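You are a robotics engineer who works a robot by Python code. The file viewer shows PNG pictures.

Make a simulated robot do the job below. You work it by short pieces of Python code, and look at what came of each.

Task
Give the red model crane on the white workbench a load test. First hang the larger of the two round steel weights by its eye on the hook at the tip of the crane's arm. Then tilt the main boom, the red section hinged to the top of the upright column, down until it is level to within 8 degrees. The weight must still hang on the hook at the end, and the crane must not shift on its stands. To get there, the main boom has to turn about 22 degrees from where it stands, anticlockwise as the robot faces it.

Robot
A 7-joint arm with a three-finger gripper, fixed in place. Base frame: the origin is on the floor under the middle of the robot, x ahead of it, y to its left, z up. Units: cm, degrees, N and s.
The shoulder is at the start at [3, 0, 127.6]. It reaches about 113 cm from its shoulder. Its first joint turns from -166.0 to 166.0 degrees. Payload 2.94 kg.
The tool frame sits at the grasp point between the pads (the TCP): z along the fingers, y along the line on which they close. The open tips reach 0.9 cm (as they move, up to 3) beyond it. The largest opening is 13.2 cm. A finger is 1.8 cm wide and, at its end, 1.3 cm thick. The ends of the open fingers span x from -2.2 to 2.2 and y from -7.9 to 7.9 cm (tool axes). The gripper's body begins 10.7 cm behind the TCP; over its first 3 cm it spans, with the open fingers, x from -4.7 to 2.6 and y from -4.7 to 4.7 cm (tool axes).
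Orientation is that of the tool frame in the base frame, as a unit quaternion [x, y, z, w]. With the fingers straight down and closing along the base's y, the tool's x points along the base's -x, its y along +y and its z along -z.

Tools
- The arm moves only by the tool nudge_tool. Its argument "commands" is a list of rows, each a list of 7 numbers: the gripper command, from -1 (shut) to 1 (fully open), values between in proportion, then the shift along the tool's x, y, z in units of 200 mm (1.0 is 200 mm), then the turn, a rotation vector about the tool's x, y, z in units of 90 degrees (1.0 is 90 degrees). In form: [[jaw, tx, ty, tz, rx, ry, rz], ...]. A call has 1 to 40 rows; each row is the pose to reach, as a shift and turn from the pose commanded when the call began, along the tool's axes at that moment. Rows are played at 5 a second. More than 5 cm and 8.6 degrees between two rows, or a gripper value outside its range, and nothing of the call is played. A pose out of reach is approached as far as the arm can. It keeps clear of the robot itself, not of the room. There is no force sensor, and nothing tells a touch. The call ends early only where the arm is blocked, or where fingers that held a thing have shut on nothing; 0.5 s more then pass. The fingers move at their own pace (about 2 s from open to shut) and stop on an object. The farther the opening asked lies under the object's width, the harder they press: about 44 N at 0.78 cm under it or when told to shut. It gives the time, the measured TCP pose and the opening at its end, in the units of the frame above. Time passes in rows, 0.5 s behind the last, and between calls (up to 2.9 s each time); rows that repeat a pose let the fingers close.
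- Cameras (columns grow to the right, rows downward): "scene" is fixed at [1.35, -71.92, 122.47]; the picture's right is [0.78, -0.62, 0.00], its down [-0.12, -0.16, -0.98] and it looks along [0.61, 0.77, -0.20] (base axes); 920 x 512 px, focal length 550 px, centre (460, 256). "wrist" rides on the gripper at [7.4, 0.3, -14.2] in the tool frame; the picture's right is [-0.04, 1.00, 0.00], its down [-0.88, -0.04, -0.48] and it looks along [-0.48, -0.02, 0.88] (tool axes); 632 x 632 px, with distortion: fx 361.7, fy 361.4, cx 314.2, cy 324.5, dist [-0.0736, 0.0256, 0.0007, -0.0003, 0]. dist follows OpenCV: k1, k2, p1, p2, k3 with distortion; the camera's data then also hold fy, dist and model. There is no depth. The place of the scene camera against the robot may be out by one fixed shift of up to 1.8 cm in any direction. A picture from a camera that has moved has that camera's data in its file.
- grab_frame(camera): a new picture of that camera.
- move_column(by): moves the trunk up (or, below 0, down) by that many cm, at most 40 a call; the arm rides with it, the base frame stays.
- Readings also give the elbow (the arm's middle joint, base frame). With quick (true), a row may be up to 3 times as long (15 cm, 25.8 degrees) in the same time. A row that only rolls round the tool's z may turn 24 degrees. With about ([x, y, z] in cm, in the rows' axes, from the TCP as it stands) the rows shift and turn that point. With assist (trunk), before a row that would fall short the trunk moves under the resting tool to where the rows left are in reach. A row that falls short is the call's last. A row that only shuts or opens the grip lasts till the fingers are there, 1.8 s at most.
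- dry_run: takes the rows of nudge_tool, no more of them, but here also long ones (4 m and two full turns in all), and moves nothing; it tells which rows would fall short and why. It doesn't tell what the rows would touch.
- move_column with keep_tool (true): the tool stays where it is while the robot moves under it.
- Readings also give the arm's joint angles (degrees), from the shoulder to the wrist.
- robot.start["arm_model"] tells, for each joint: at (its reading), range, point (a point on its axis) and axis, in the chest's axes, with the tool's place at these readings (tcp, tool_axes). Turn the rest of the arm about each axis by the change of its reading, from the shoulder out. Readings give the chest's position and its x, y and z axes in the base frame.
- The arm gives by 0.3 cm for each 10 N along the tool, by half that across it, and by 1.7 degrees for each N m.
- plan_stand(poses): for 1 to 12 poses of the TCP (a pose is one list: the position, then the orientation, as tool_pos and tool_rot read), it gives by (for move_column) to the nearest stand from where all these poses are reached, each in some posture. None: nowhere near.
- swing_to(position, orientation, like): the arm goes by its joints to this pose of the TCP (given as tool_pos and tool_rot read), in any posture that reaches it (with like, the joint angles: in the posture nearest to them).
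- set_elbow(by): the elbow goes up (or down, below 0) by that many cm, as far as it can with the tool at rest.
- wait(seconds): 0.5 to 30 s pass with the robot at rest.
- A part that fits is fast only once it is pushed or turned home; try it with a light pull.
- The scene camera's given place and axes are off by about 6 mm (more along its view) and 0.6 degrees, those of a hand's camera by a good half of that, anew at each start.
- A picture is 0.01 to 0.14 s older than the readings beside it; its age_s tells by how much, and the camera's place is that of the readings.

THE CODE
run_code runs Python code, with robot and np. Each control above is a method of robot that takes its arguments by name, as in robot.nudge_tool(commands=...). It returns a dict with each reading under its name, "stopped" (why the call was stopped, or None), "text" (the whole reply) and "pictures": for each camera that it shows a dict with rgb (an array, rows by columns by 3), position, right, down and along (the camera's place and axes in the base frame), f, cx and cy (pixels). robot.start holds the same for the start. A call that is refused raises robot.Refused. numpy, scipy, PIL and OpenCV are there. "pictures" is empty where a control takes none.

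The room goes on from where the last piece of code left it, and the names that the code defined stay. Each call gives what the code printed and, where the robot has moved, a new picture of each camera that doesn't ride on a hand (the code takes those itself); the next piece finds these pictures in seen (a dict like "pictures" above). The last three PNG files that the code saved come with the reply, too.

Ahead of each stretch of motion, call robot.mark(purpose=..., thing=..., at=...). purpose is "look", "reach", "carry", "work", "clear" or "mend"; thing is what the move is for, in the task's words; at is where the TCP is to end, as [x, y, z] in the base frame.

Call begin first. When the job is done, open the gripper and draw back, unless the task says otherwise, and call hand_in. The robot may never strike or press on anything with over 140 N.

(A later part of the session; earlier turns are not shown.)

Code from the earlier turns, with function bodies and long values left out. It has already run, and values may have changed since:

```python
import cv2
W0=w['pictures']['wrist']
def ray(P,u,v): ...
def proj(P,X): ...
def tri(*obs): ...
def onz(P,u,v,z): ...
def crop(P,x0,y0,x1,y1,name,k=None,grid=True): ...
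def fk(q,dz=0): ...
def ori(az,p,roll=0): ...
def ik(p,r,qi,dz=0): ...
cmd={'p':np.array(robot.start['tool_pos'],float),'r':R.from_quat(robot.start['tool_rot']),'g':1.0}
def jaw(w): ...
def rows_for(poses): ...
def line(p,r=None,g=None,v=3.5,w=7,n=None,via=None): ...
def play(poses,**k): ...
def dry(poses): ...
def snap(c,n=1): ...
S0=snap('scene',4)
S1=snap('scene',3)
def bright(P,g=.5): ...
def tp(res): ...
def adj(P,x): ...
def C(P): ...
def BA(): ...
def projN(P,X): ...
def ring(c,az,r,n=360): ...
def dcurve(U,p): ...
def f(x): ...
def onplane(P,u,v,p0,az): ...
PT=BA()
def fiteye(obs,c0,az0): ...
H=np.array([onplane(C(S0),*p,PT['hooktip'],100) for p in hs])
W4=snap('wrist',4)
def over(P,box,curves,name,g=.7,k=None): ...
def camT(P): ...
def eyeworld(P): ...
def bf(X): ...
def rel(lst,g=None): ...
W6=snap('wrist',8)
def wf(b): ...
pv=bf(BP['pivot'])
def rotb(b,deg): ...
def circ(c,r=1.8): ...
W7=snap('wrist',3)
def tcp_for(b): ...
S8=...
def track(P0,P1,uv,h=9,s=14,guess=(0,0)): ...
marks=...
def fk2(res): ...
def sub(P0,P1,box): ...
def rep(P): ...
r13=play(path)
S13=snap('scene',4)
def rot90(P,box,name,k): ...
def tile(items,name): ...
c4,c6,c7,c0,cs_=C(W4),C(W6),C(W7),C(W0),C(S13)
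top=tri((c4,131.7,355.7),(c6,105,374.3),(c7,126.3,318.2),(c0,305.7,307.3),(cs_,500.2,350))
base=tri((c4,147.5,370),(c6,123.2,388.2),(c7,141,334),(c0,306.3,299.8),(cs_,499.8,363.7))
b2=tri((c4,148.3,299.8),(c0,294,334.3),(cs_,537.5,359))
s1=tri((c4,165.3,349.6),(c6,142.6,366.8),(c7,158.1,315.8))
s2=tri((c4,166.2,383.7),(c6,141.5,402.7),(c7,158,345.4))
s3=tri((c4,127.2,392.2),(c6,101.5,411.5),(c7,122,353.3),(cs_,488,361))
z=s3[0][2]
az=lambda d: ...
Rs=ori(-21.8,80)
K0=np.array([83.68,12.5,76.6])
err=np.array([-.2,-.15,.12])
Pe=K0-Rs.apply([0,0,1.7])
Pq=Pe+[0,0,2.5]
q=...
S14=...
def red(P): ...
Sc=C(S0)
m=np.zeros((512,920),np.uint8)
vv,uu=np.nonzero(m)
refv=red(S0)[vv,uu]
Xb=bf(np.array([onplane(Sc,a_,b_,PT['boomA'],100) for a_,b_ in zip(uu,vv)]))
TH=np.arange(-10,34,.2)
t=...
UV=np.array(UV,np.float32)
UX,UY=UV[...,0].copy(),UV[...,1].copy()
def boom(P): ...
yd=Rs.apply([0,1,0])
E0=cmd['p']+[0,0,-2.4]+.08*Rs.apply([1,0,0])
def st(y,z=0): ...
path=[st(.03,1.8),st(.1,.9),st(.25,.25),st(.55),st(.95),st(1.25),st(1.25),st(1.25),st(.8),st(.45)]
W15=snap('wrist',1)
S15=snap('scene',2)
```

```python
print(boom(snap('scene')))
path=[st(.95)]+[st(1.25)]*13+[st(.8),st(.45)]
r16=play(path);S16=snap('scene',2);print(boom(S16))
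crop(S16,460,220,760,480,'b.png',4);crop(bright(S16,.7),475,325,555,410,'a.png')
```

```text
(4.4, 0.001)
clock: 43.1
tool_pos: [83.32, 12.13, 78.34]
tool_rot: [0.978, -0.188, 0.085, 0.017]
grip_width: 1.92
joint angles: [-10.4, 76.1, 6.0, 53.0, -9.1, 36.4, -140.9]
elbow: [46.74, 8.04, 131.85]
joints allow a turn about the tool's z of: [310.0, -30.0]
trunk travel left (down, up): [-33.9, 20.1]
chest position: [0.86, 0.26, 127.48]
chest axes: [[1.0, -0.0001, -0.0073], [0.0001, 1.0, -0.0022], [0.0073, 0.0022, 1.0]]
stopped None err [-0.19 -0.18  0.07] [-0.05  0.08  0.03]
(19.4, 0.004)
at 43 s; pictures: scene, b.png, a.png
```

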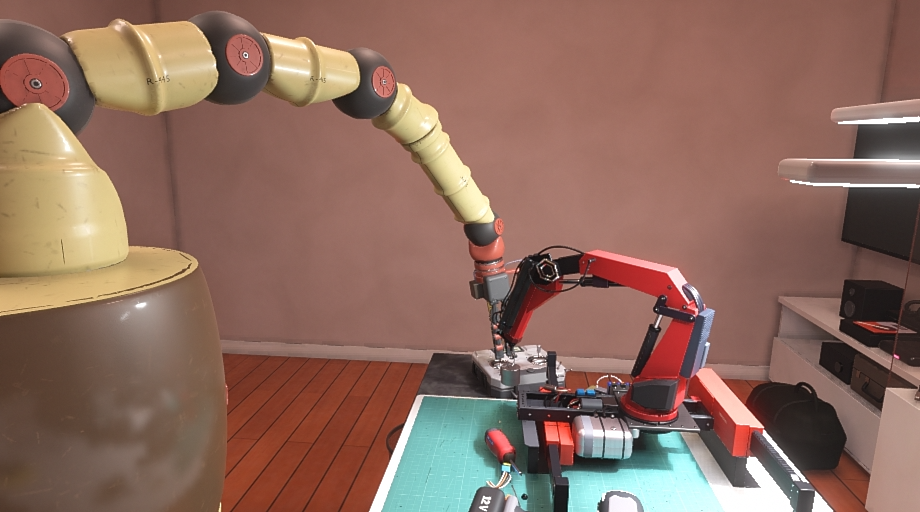

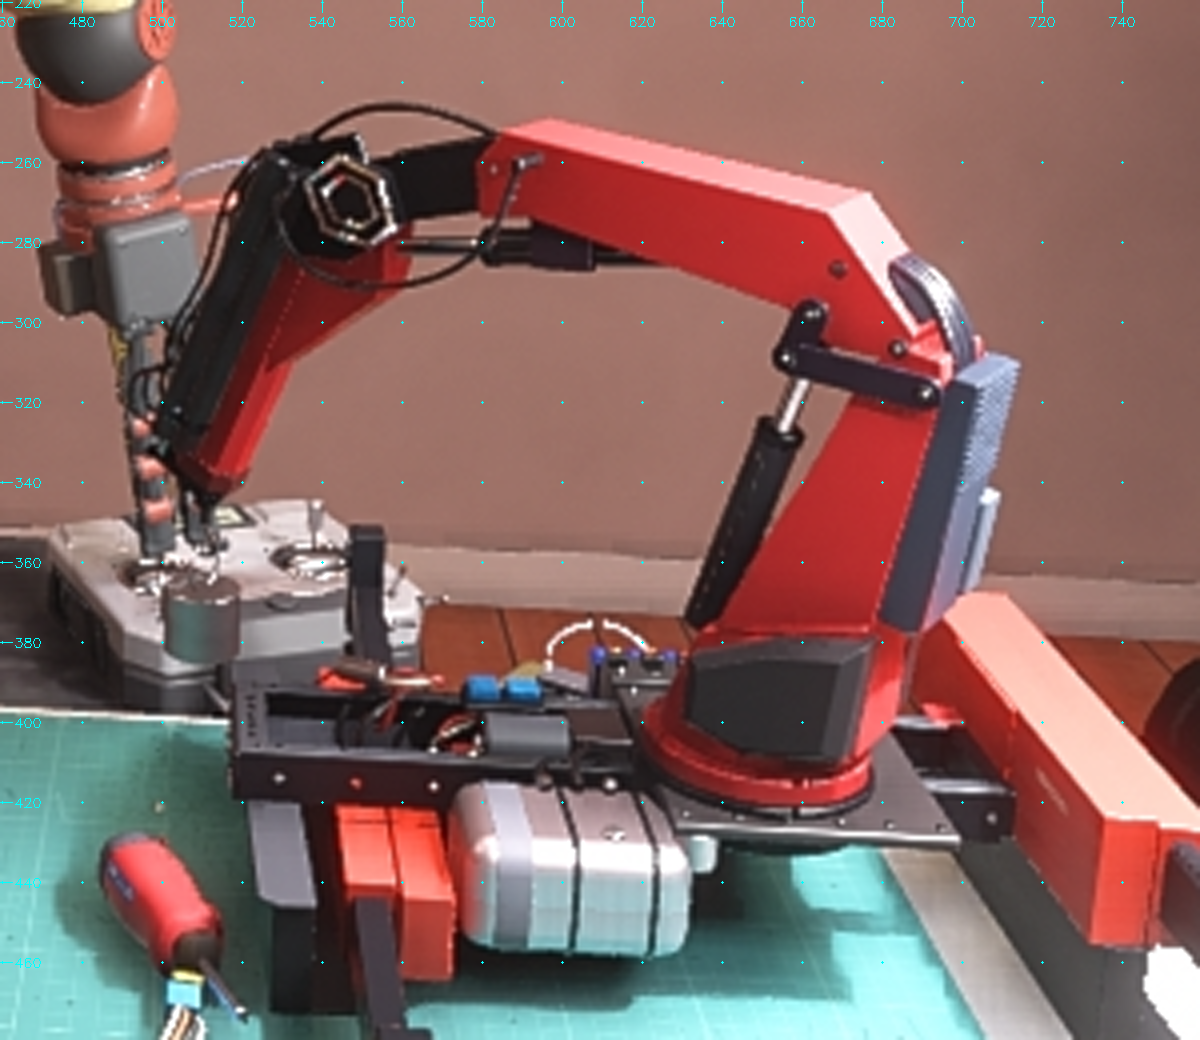

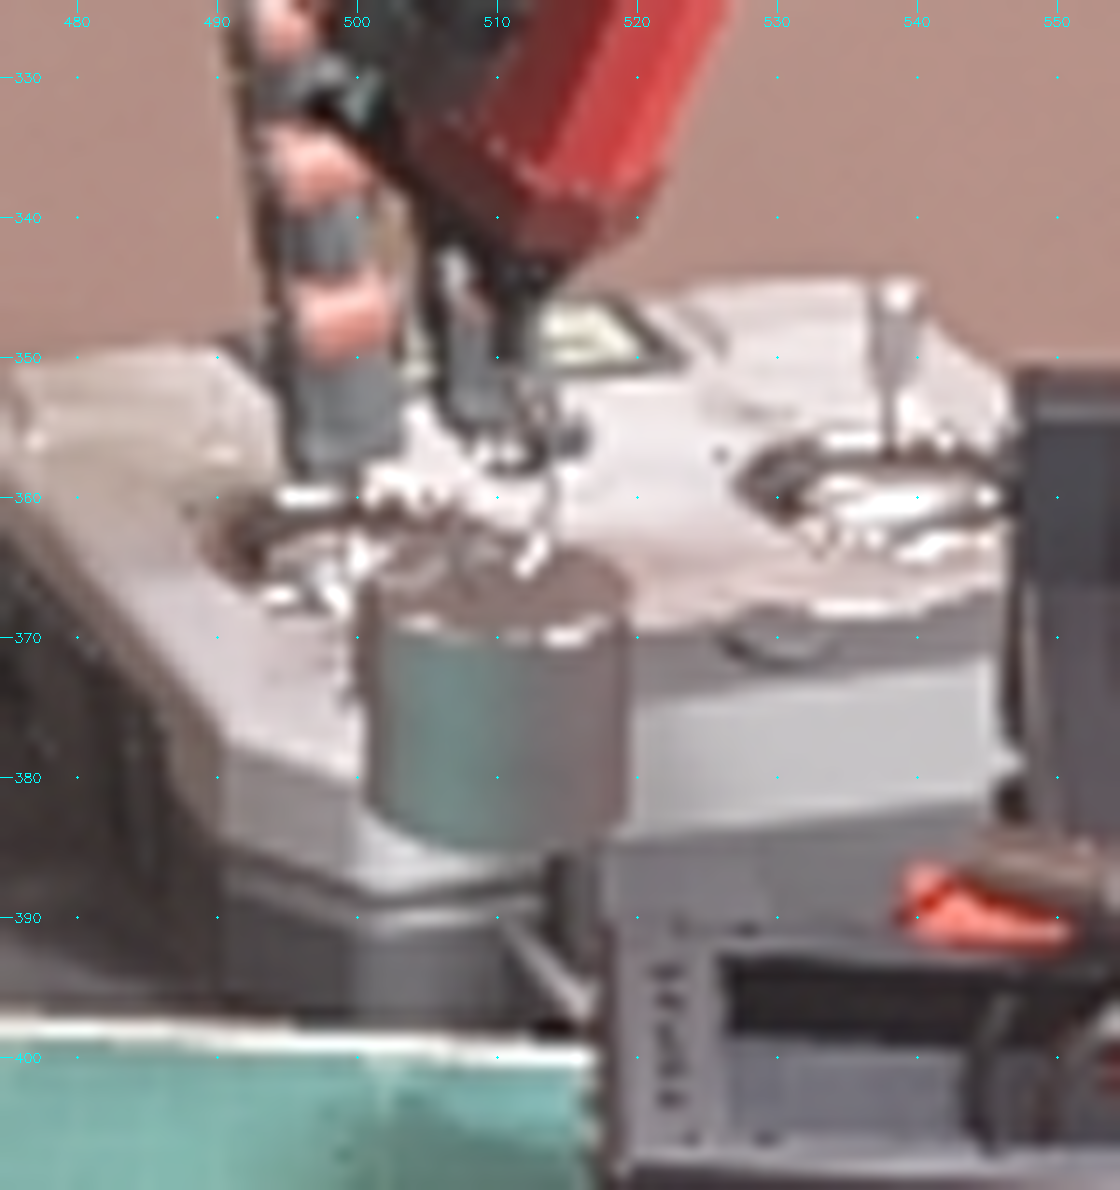

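```python
print(boom(snap('scene',2)))
Sc=C(S16)
for a_,b_ in [((666.7,271.8),(585,252)),((658,295.7),(593,275))]:
    d=bf(onplane(Sc,*b_,PT['boomA'],100))-bf(onplane(Sc,*a_,PT['boomA'],100));print('slope',np.degrees(np.arctan2(d[2],d[0])))
k1=tri((c0,198.3,243.7),(c7,368,320));k2=tri((c0,190.5,257),(c7,367.5,282.5));print(k1,k2)
print('weight bottom centre',onplane(Sc,510,381.3,H[3],100))
for dg in (19.4,22,23,24,25,26):
    h=wf(rotb(bf(H[0]),dg));print(dg,h,'gap',round(dcurve(np.array([k1[0][:2],k2[0][:2]]),h[:2])-1.8,2),'above mat',round(h[2]-7.3-75.12,2))
```

```text
(19.4, 0.004)
slope 4.820452116877964
slope 7.371004387672873
(array([69.63, -9.6 , 72.73]), [0.02, 0.02]) (array([70.62, -9.72, 78.56]), [0.04, 0.04])
weight bottom centre [69.45 -5.36 79.38]
19.4 [69.42 -5.17 86.55] gap 2.63 above mat 4.13
22 [69.53 -5.82 85.18] gap 1.98 above mat 2.76
23 [69.58 -6.08 84.66] gap 1.72 above mat 2.24
24 [69.63 -6.36 84.14] gap 1.44 above mat 1.72
25 [69.68 -6.64 83.63] gap 1.16 above mat 1.21
26 [69.73 -6.93 83.12] gap 0.87 above mat 0.7
at 43 s; pictures: none, as the robot has not moved
```

```python
path=[st(.95)]+[st(1.25)]*2+[st(1.2),st(.75),st(.25)]
r17=play(path);S17=snap('scene',2);b=boom(S17);print(b)
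if 21.5<=b[0]<=24.5:
    end=cmd['p']+[-9,4,24]
    pp=line(end,via=[cmd['p']+[0,0,12]],v=4)
    g0=cmd['g'];z0=cmd['p'][2]
    path=[(p,r,g0+(1-g0)*float(np.clip((p[2]-z0-3)/16,0,1))) for p,r,g in pp]
    robot.mark(purpose='clear',thing="boom stick of the crane's transmitter",at=[float(v) for v in end])
    r18=play(path)
S18=snap('scene',4);W18=snap('wrist',3);print(boom(S18))
for k in ('column','chassis','rear','foot','stand'): print(k,track(S0,S18,marks[k]))
print('remote',track(S0,S18,(482,358)))
crop(S18,460,220,760,480,'b.png',4);crop(bright(S18,.7),475,330,555,415,'a.png');crop(bright(W18,.8),0,0,632,632,'c.png',2)
```

```text
clock: 44.7
tool_pos: [83.38, 12.33, 78.43]
tool_rot: [0.978, -0.188, 0.085, 0.017]
grip_width: 1.92
joint angles: [-10.5, 76.4, 5.9, 52.6, -9.0, 36.6, -140.8]
elbow: [46.79, 8.0, 131.72]
joints allow a turn about the tool's z of: [310.0, -30.0]
trunk travel left (down, up): [-33.9, 20.1]
chest position: [0.86, 0.27, 127.48]
chest axes: [[1.0, -0.0001, -0.0073], [0.0001, 1.0, -0.0023], [0.0073, 0.0023, 1.0]]
stopped None err [-0.21 -0.17  0.16] [-0.05  0.08  0.03]
(21.8, 0.005)
clock: 47.0
tool_pos: [74.48, 16.38, 102.32]
tool_rot: [0.979, -0.187, 0.084, 0.017]
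grip_width: 13.2
joint angles: [-15.0, 42.6, 10.1, 79.8, -9.2, 39.6, -136.5]
elbow: [37.08, 9.21, 154.08]
joints allow a turn about the tool's z of: [310.0, -30.0]
trunk travel left (down, up): [-33.9, 20.1]
chest position: [0.78, 0.29, 127.52]
chest axes: [[1.0, 0.0, -0.006], [0.0, 1.0, -0.0024], [0.006, 0.0024, 1.0]]
stopped None err [-0.11 -0.12  0.05] [-0.04  0.2   0.16]
(21.8, 0.005)
column (-0.25, 0.0, 0.98)
chassis (-0.25, -0.25, 0.96)
rear (0.0, 0.0, 0.95)
foot (-0.25, -0.25, 0.97)
stand (0.0, 0.0, 1.0)
remote (0.0, 0.0, 1.0)
at 47 s; pictures: scene, b.png, a.png, c.png
```

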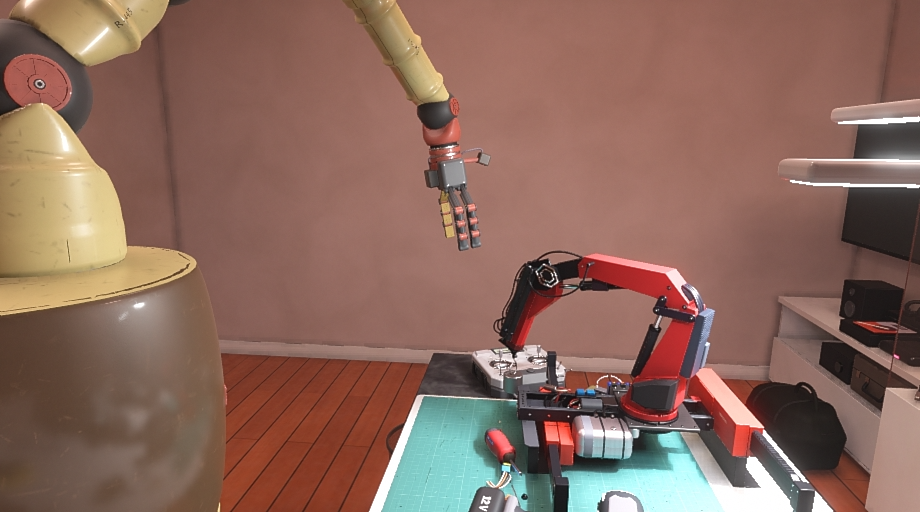

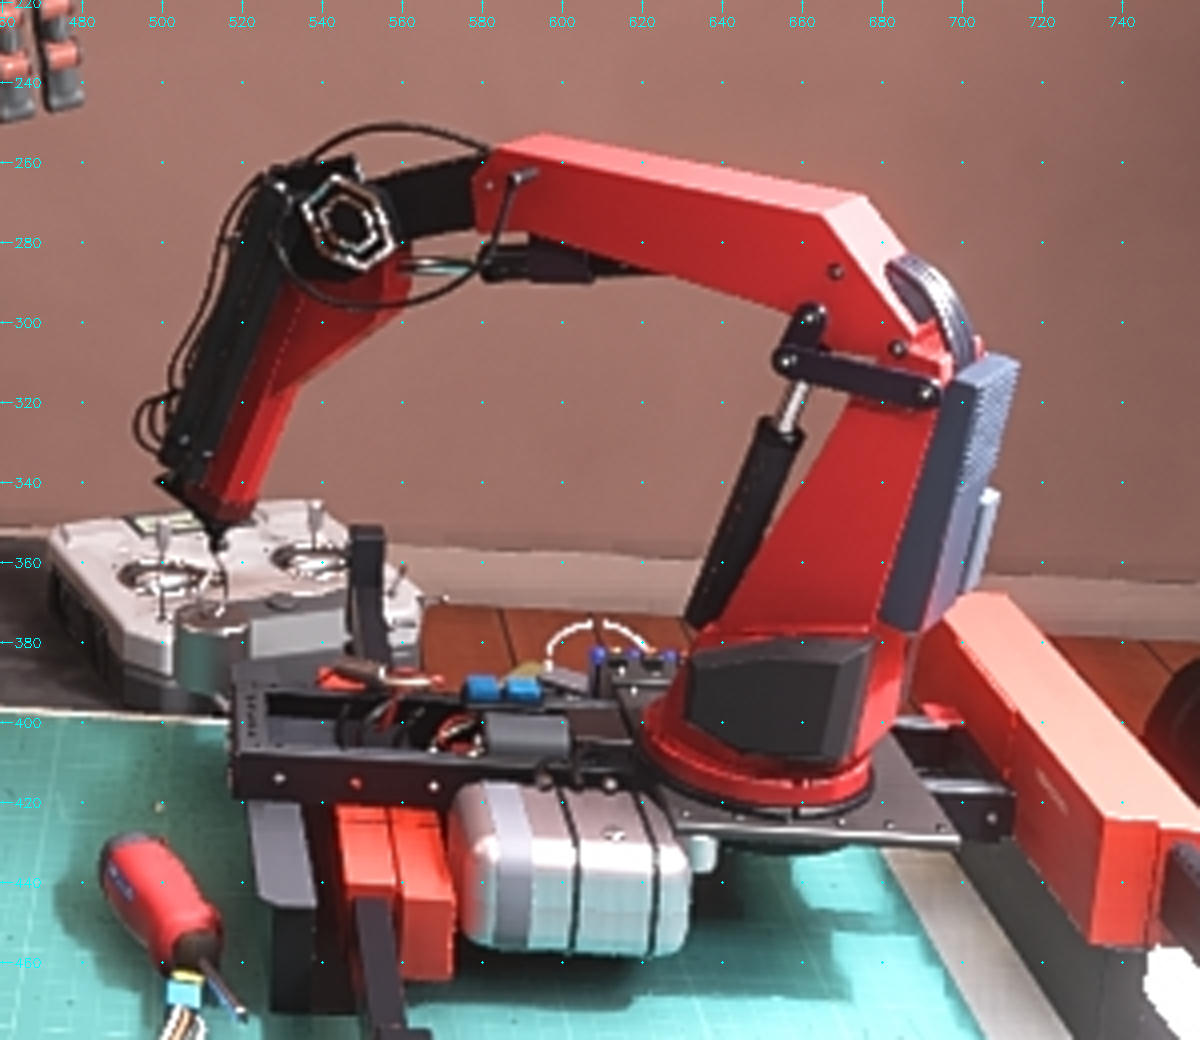

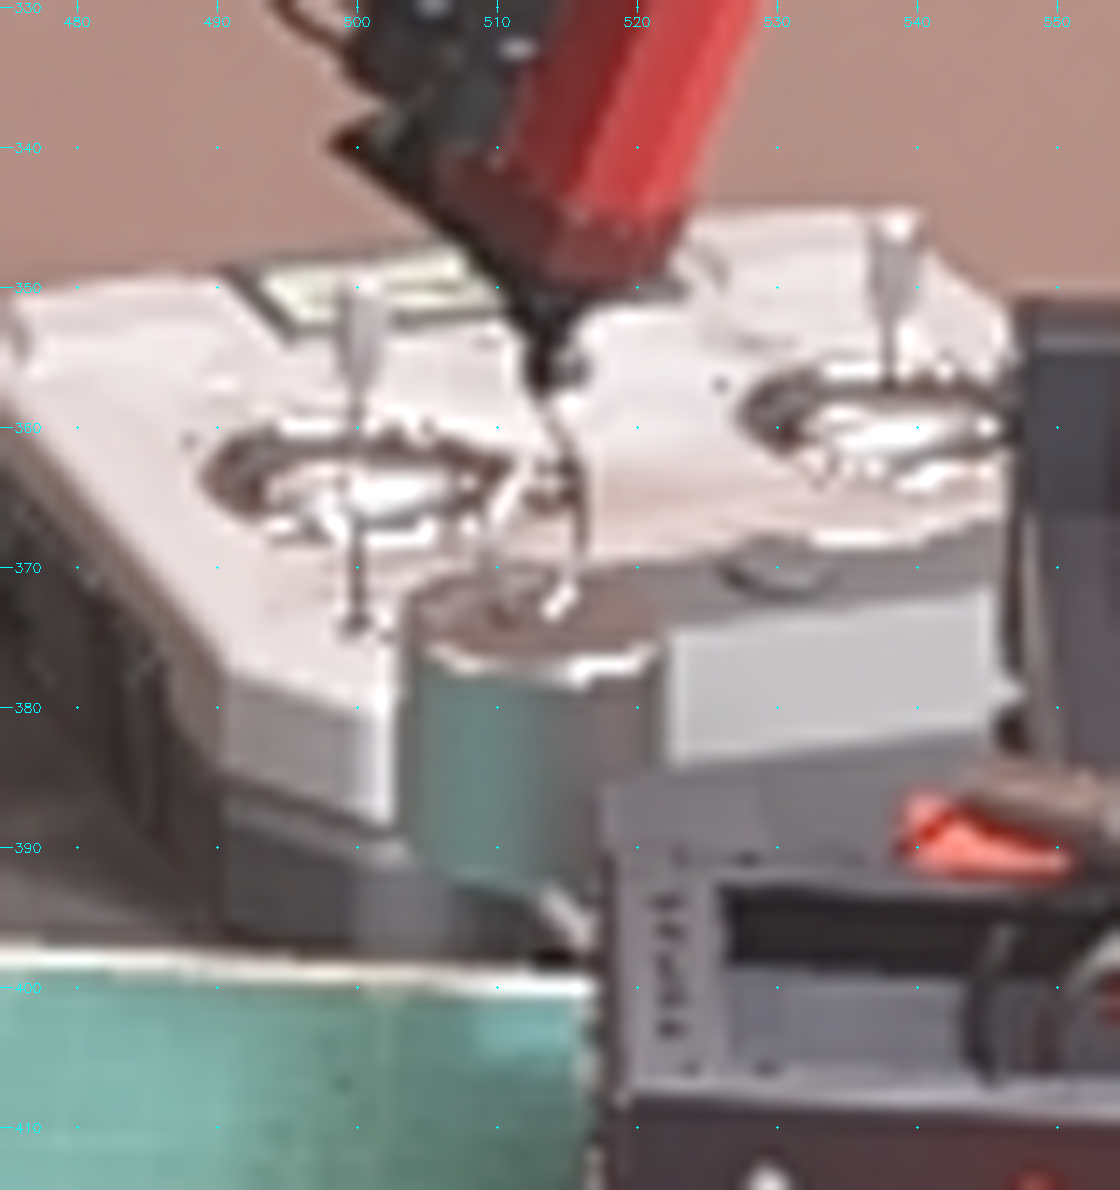

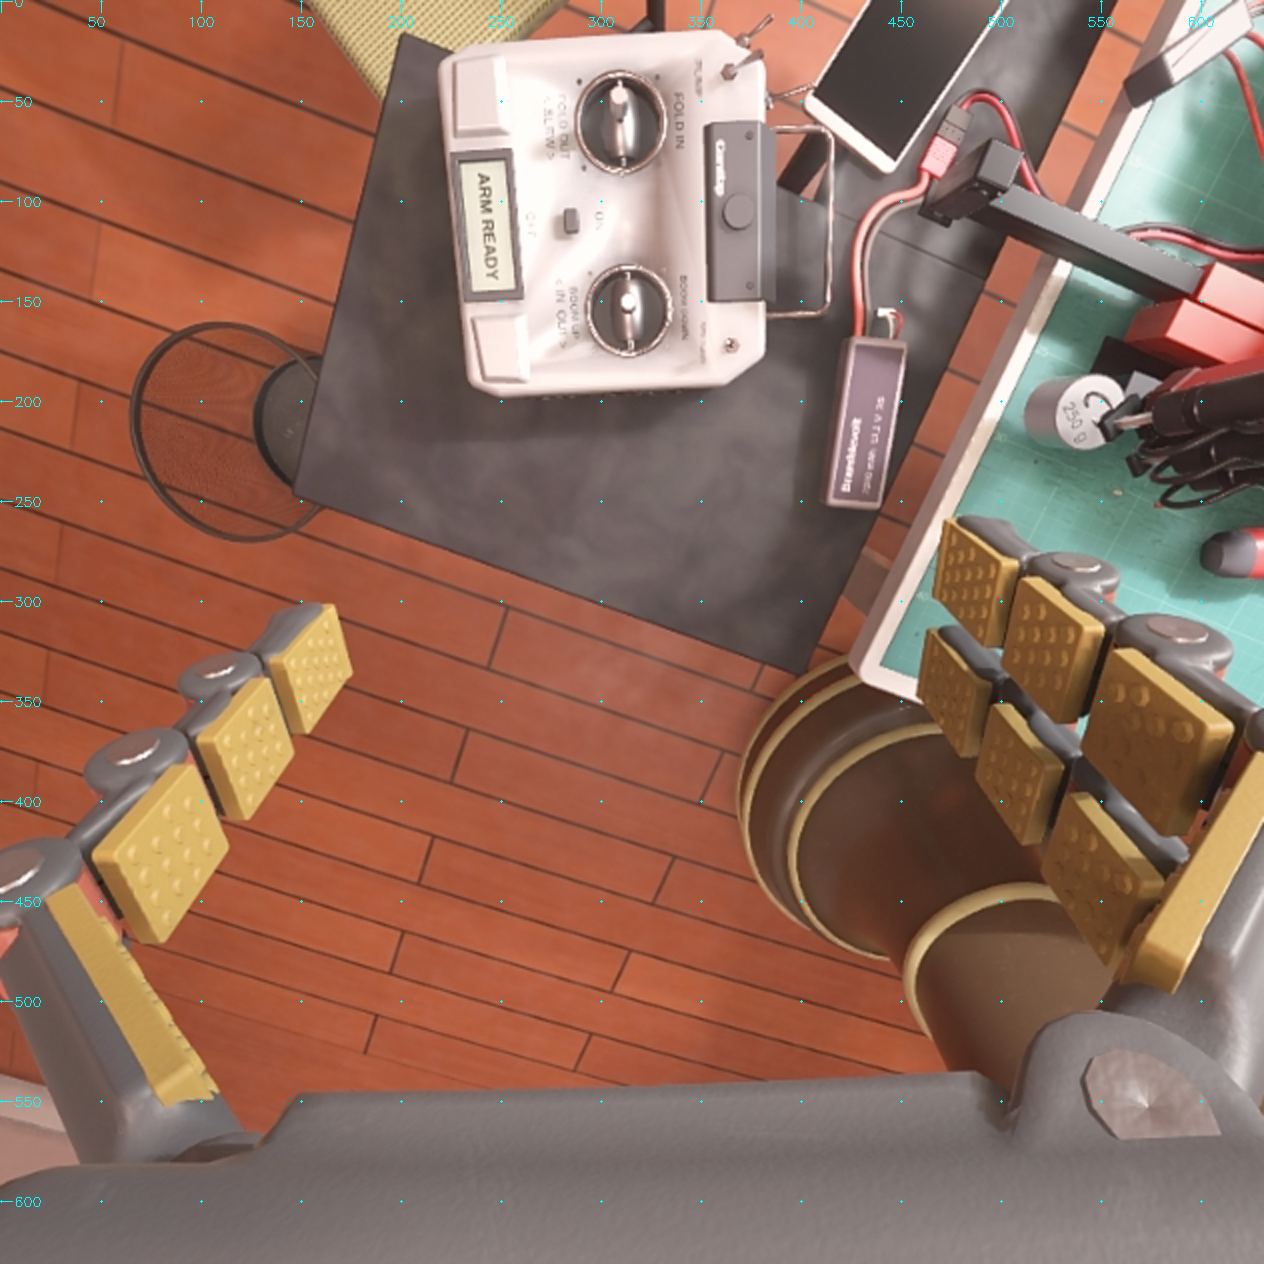

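Request:
hand_in()

```text
Handed in.
```

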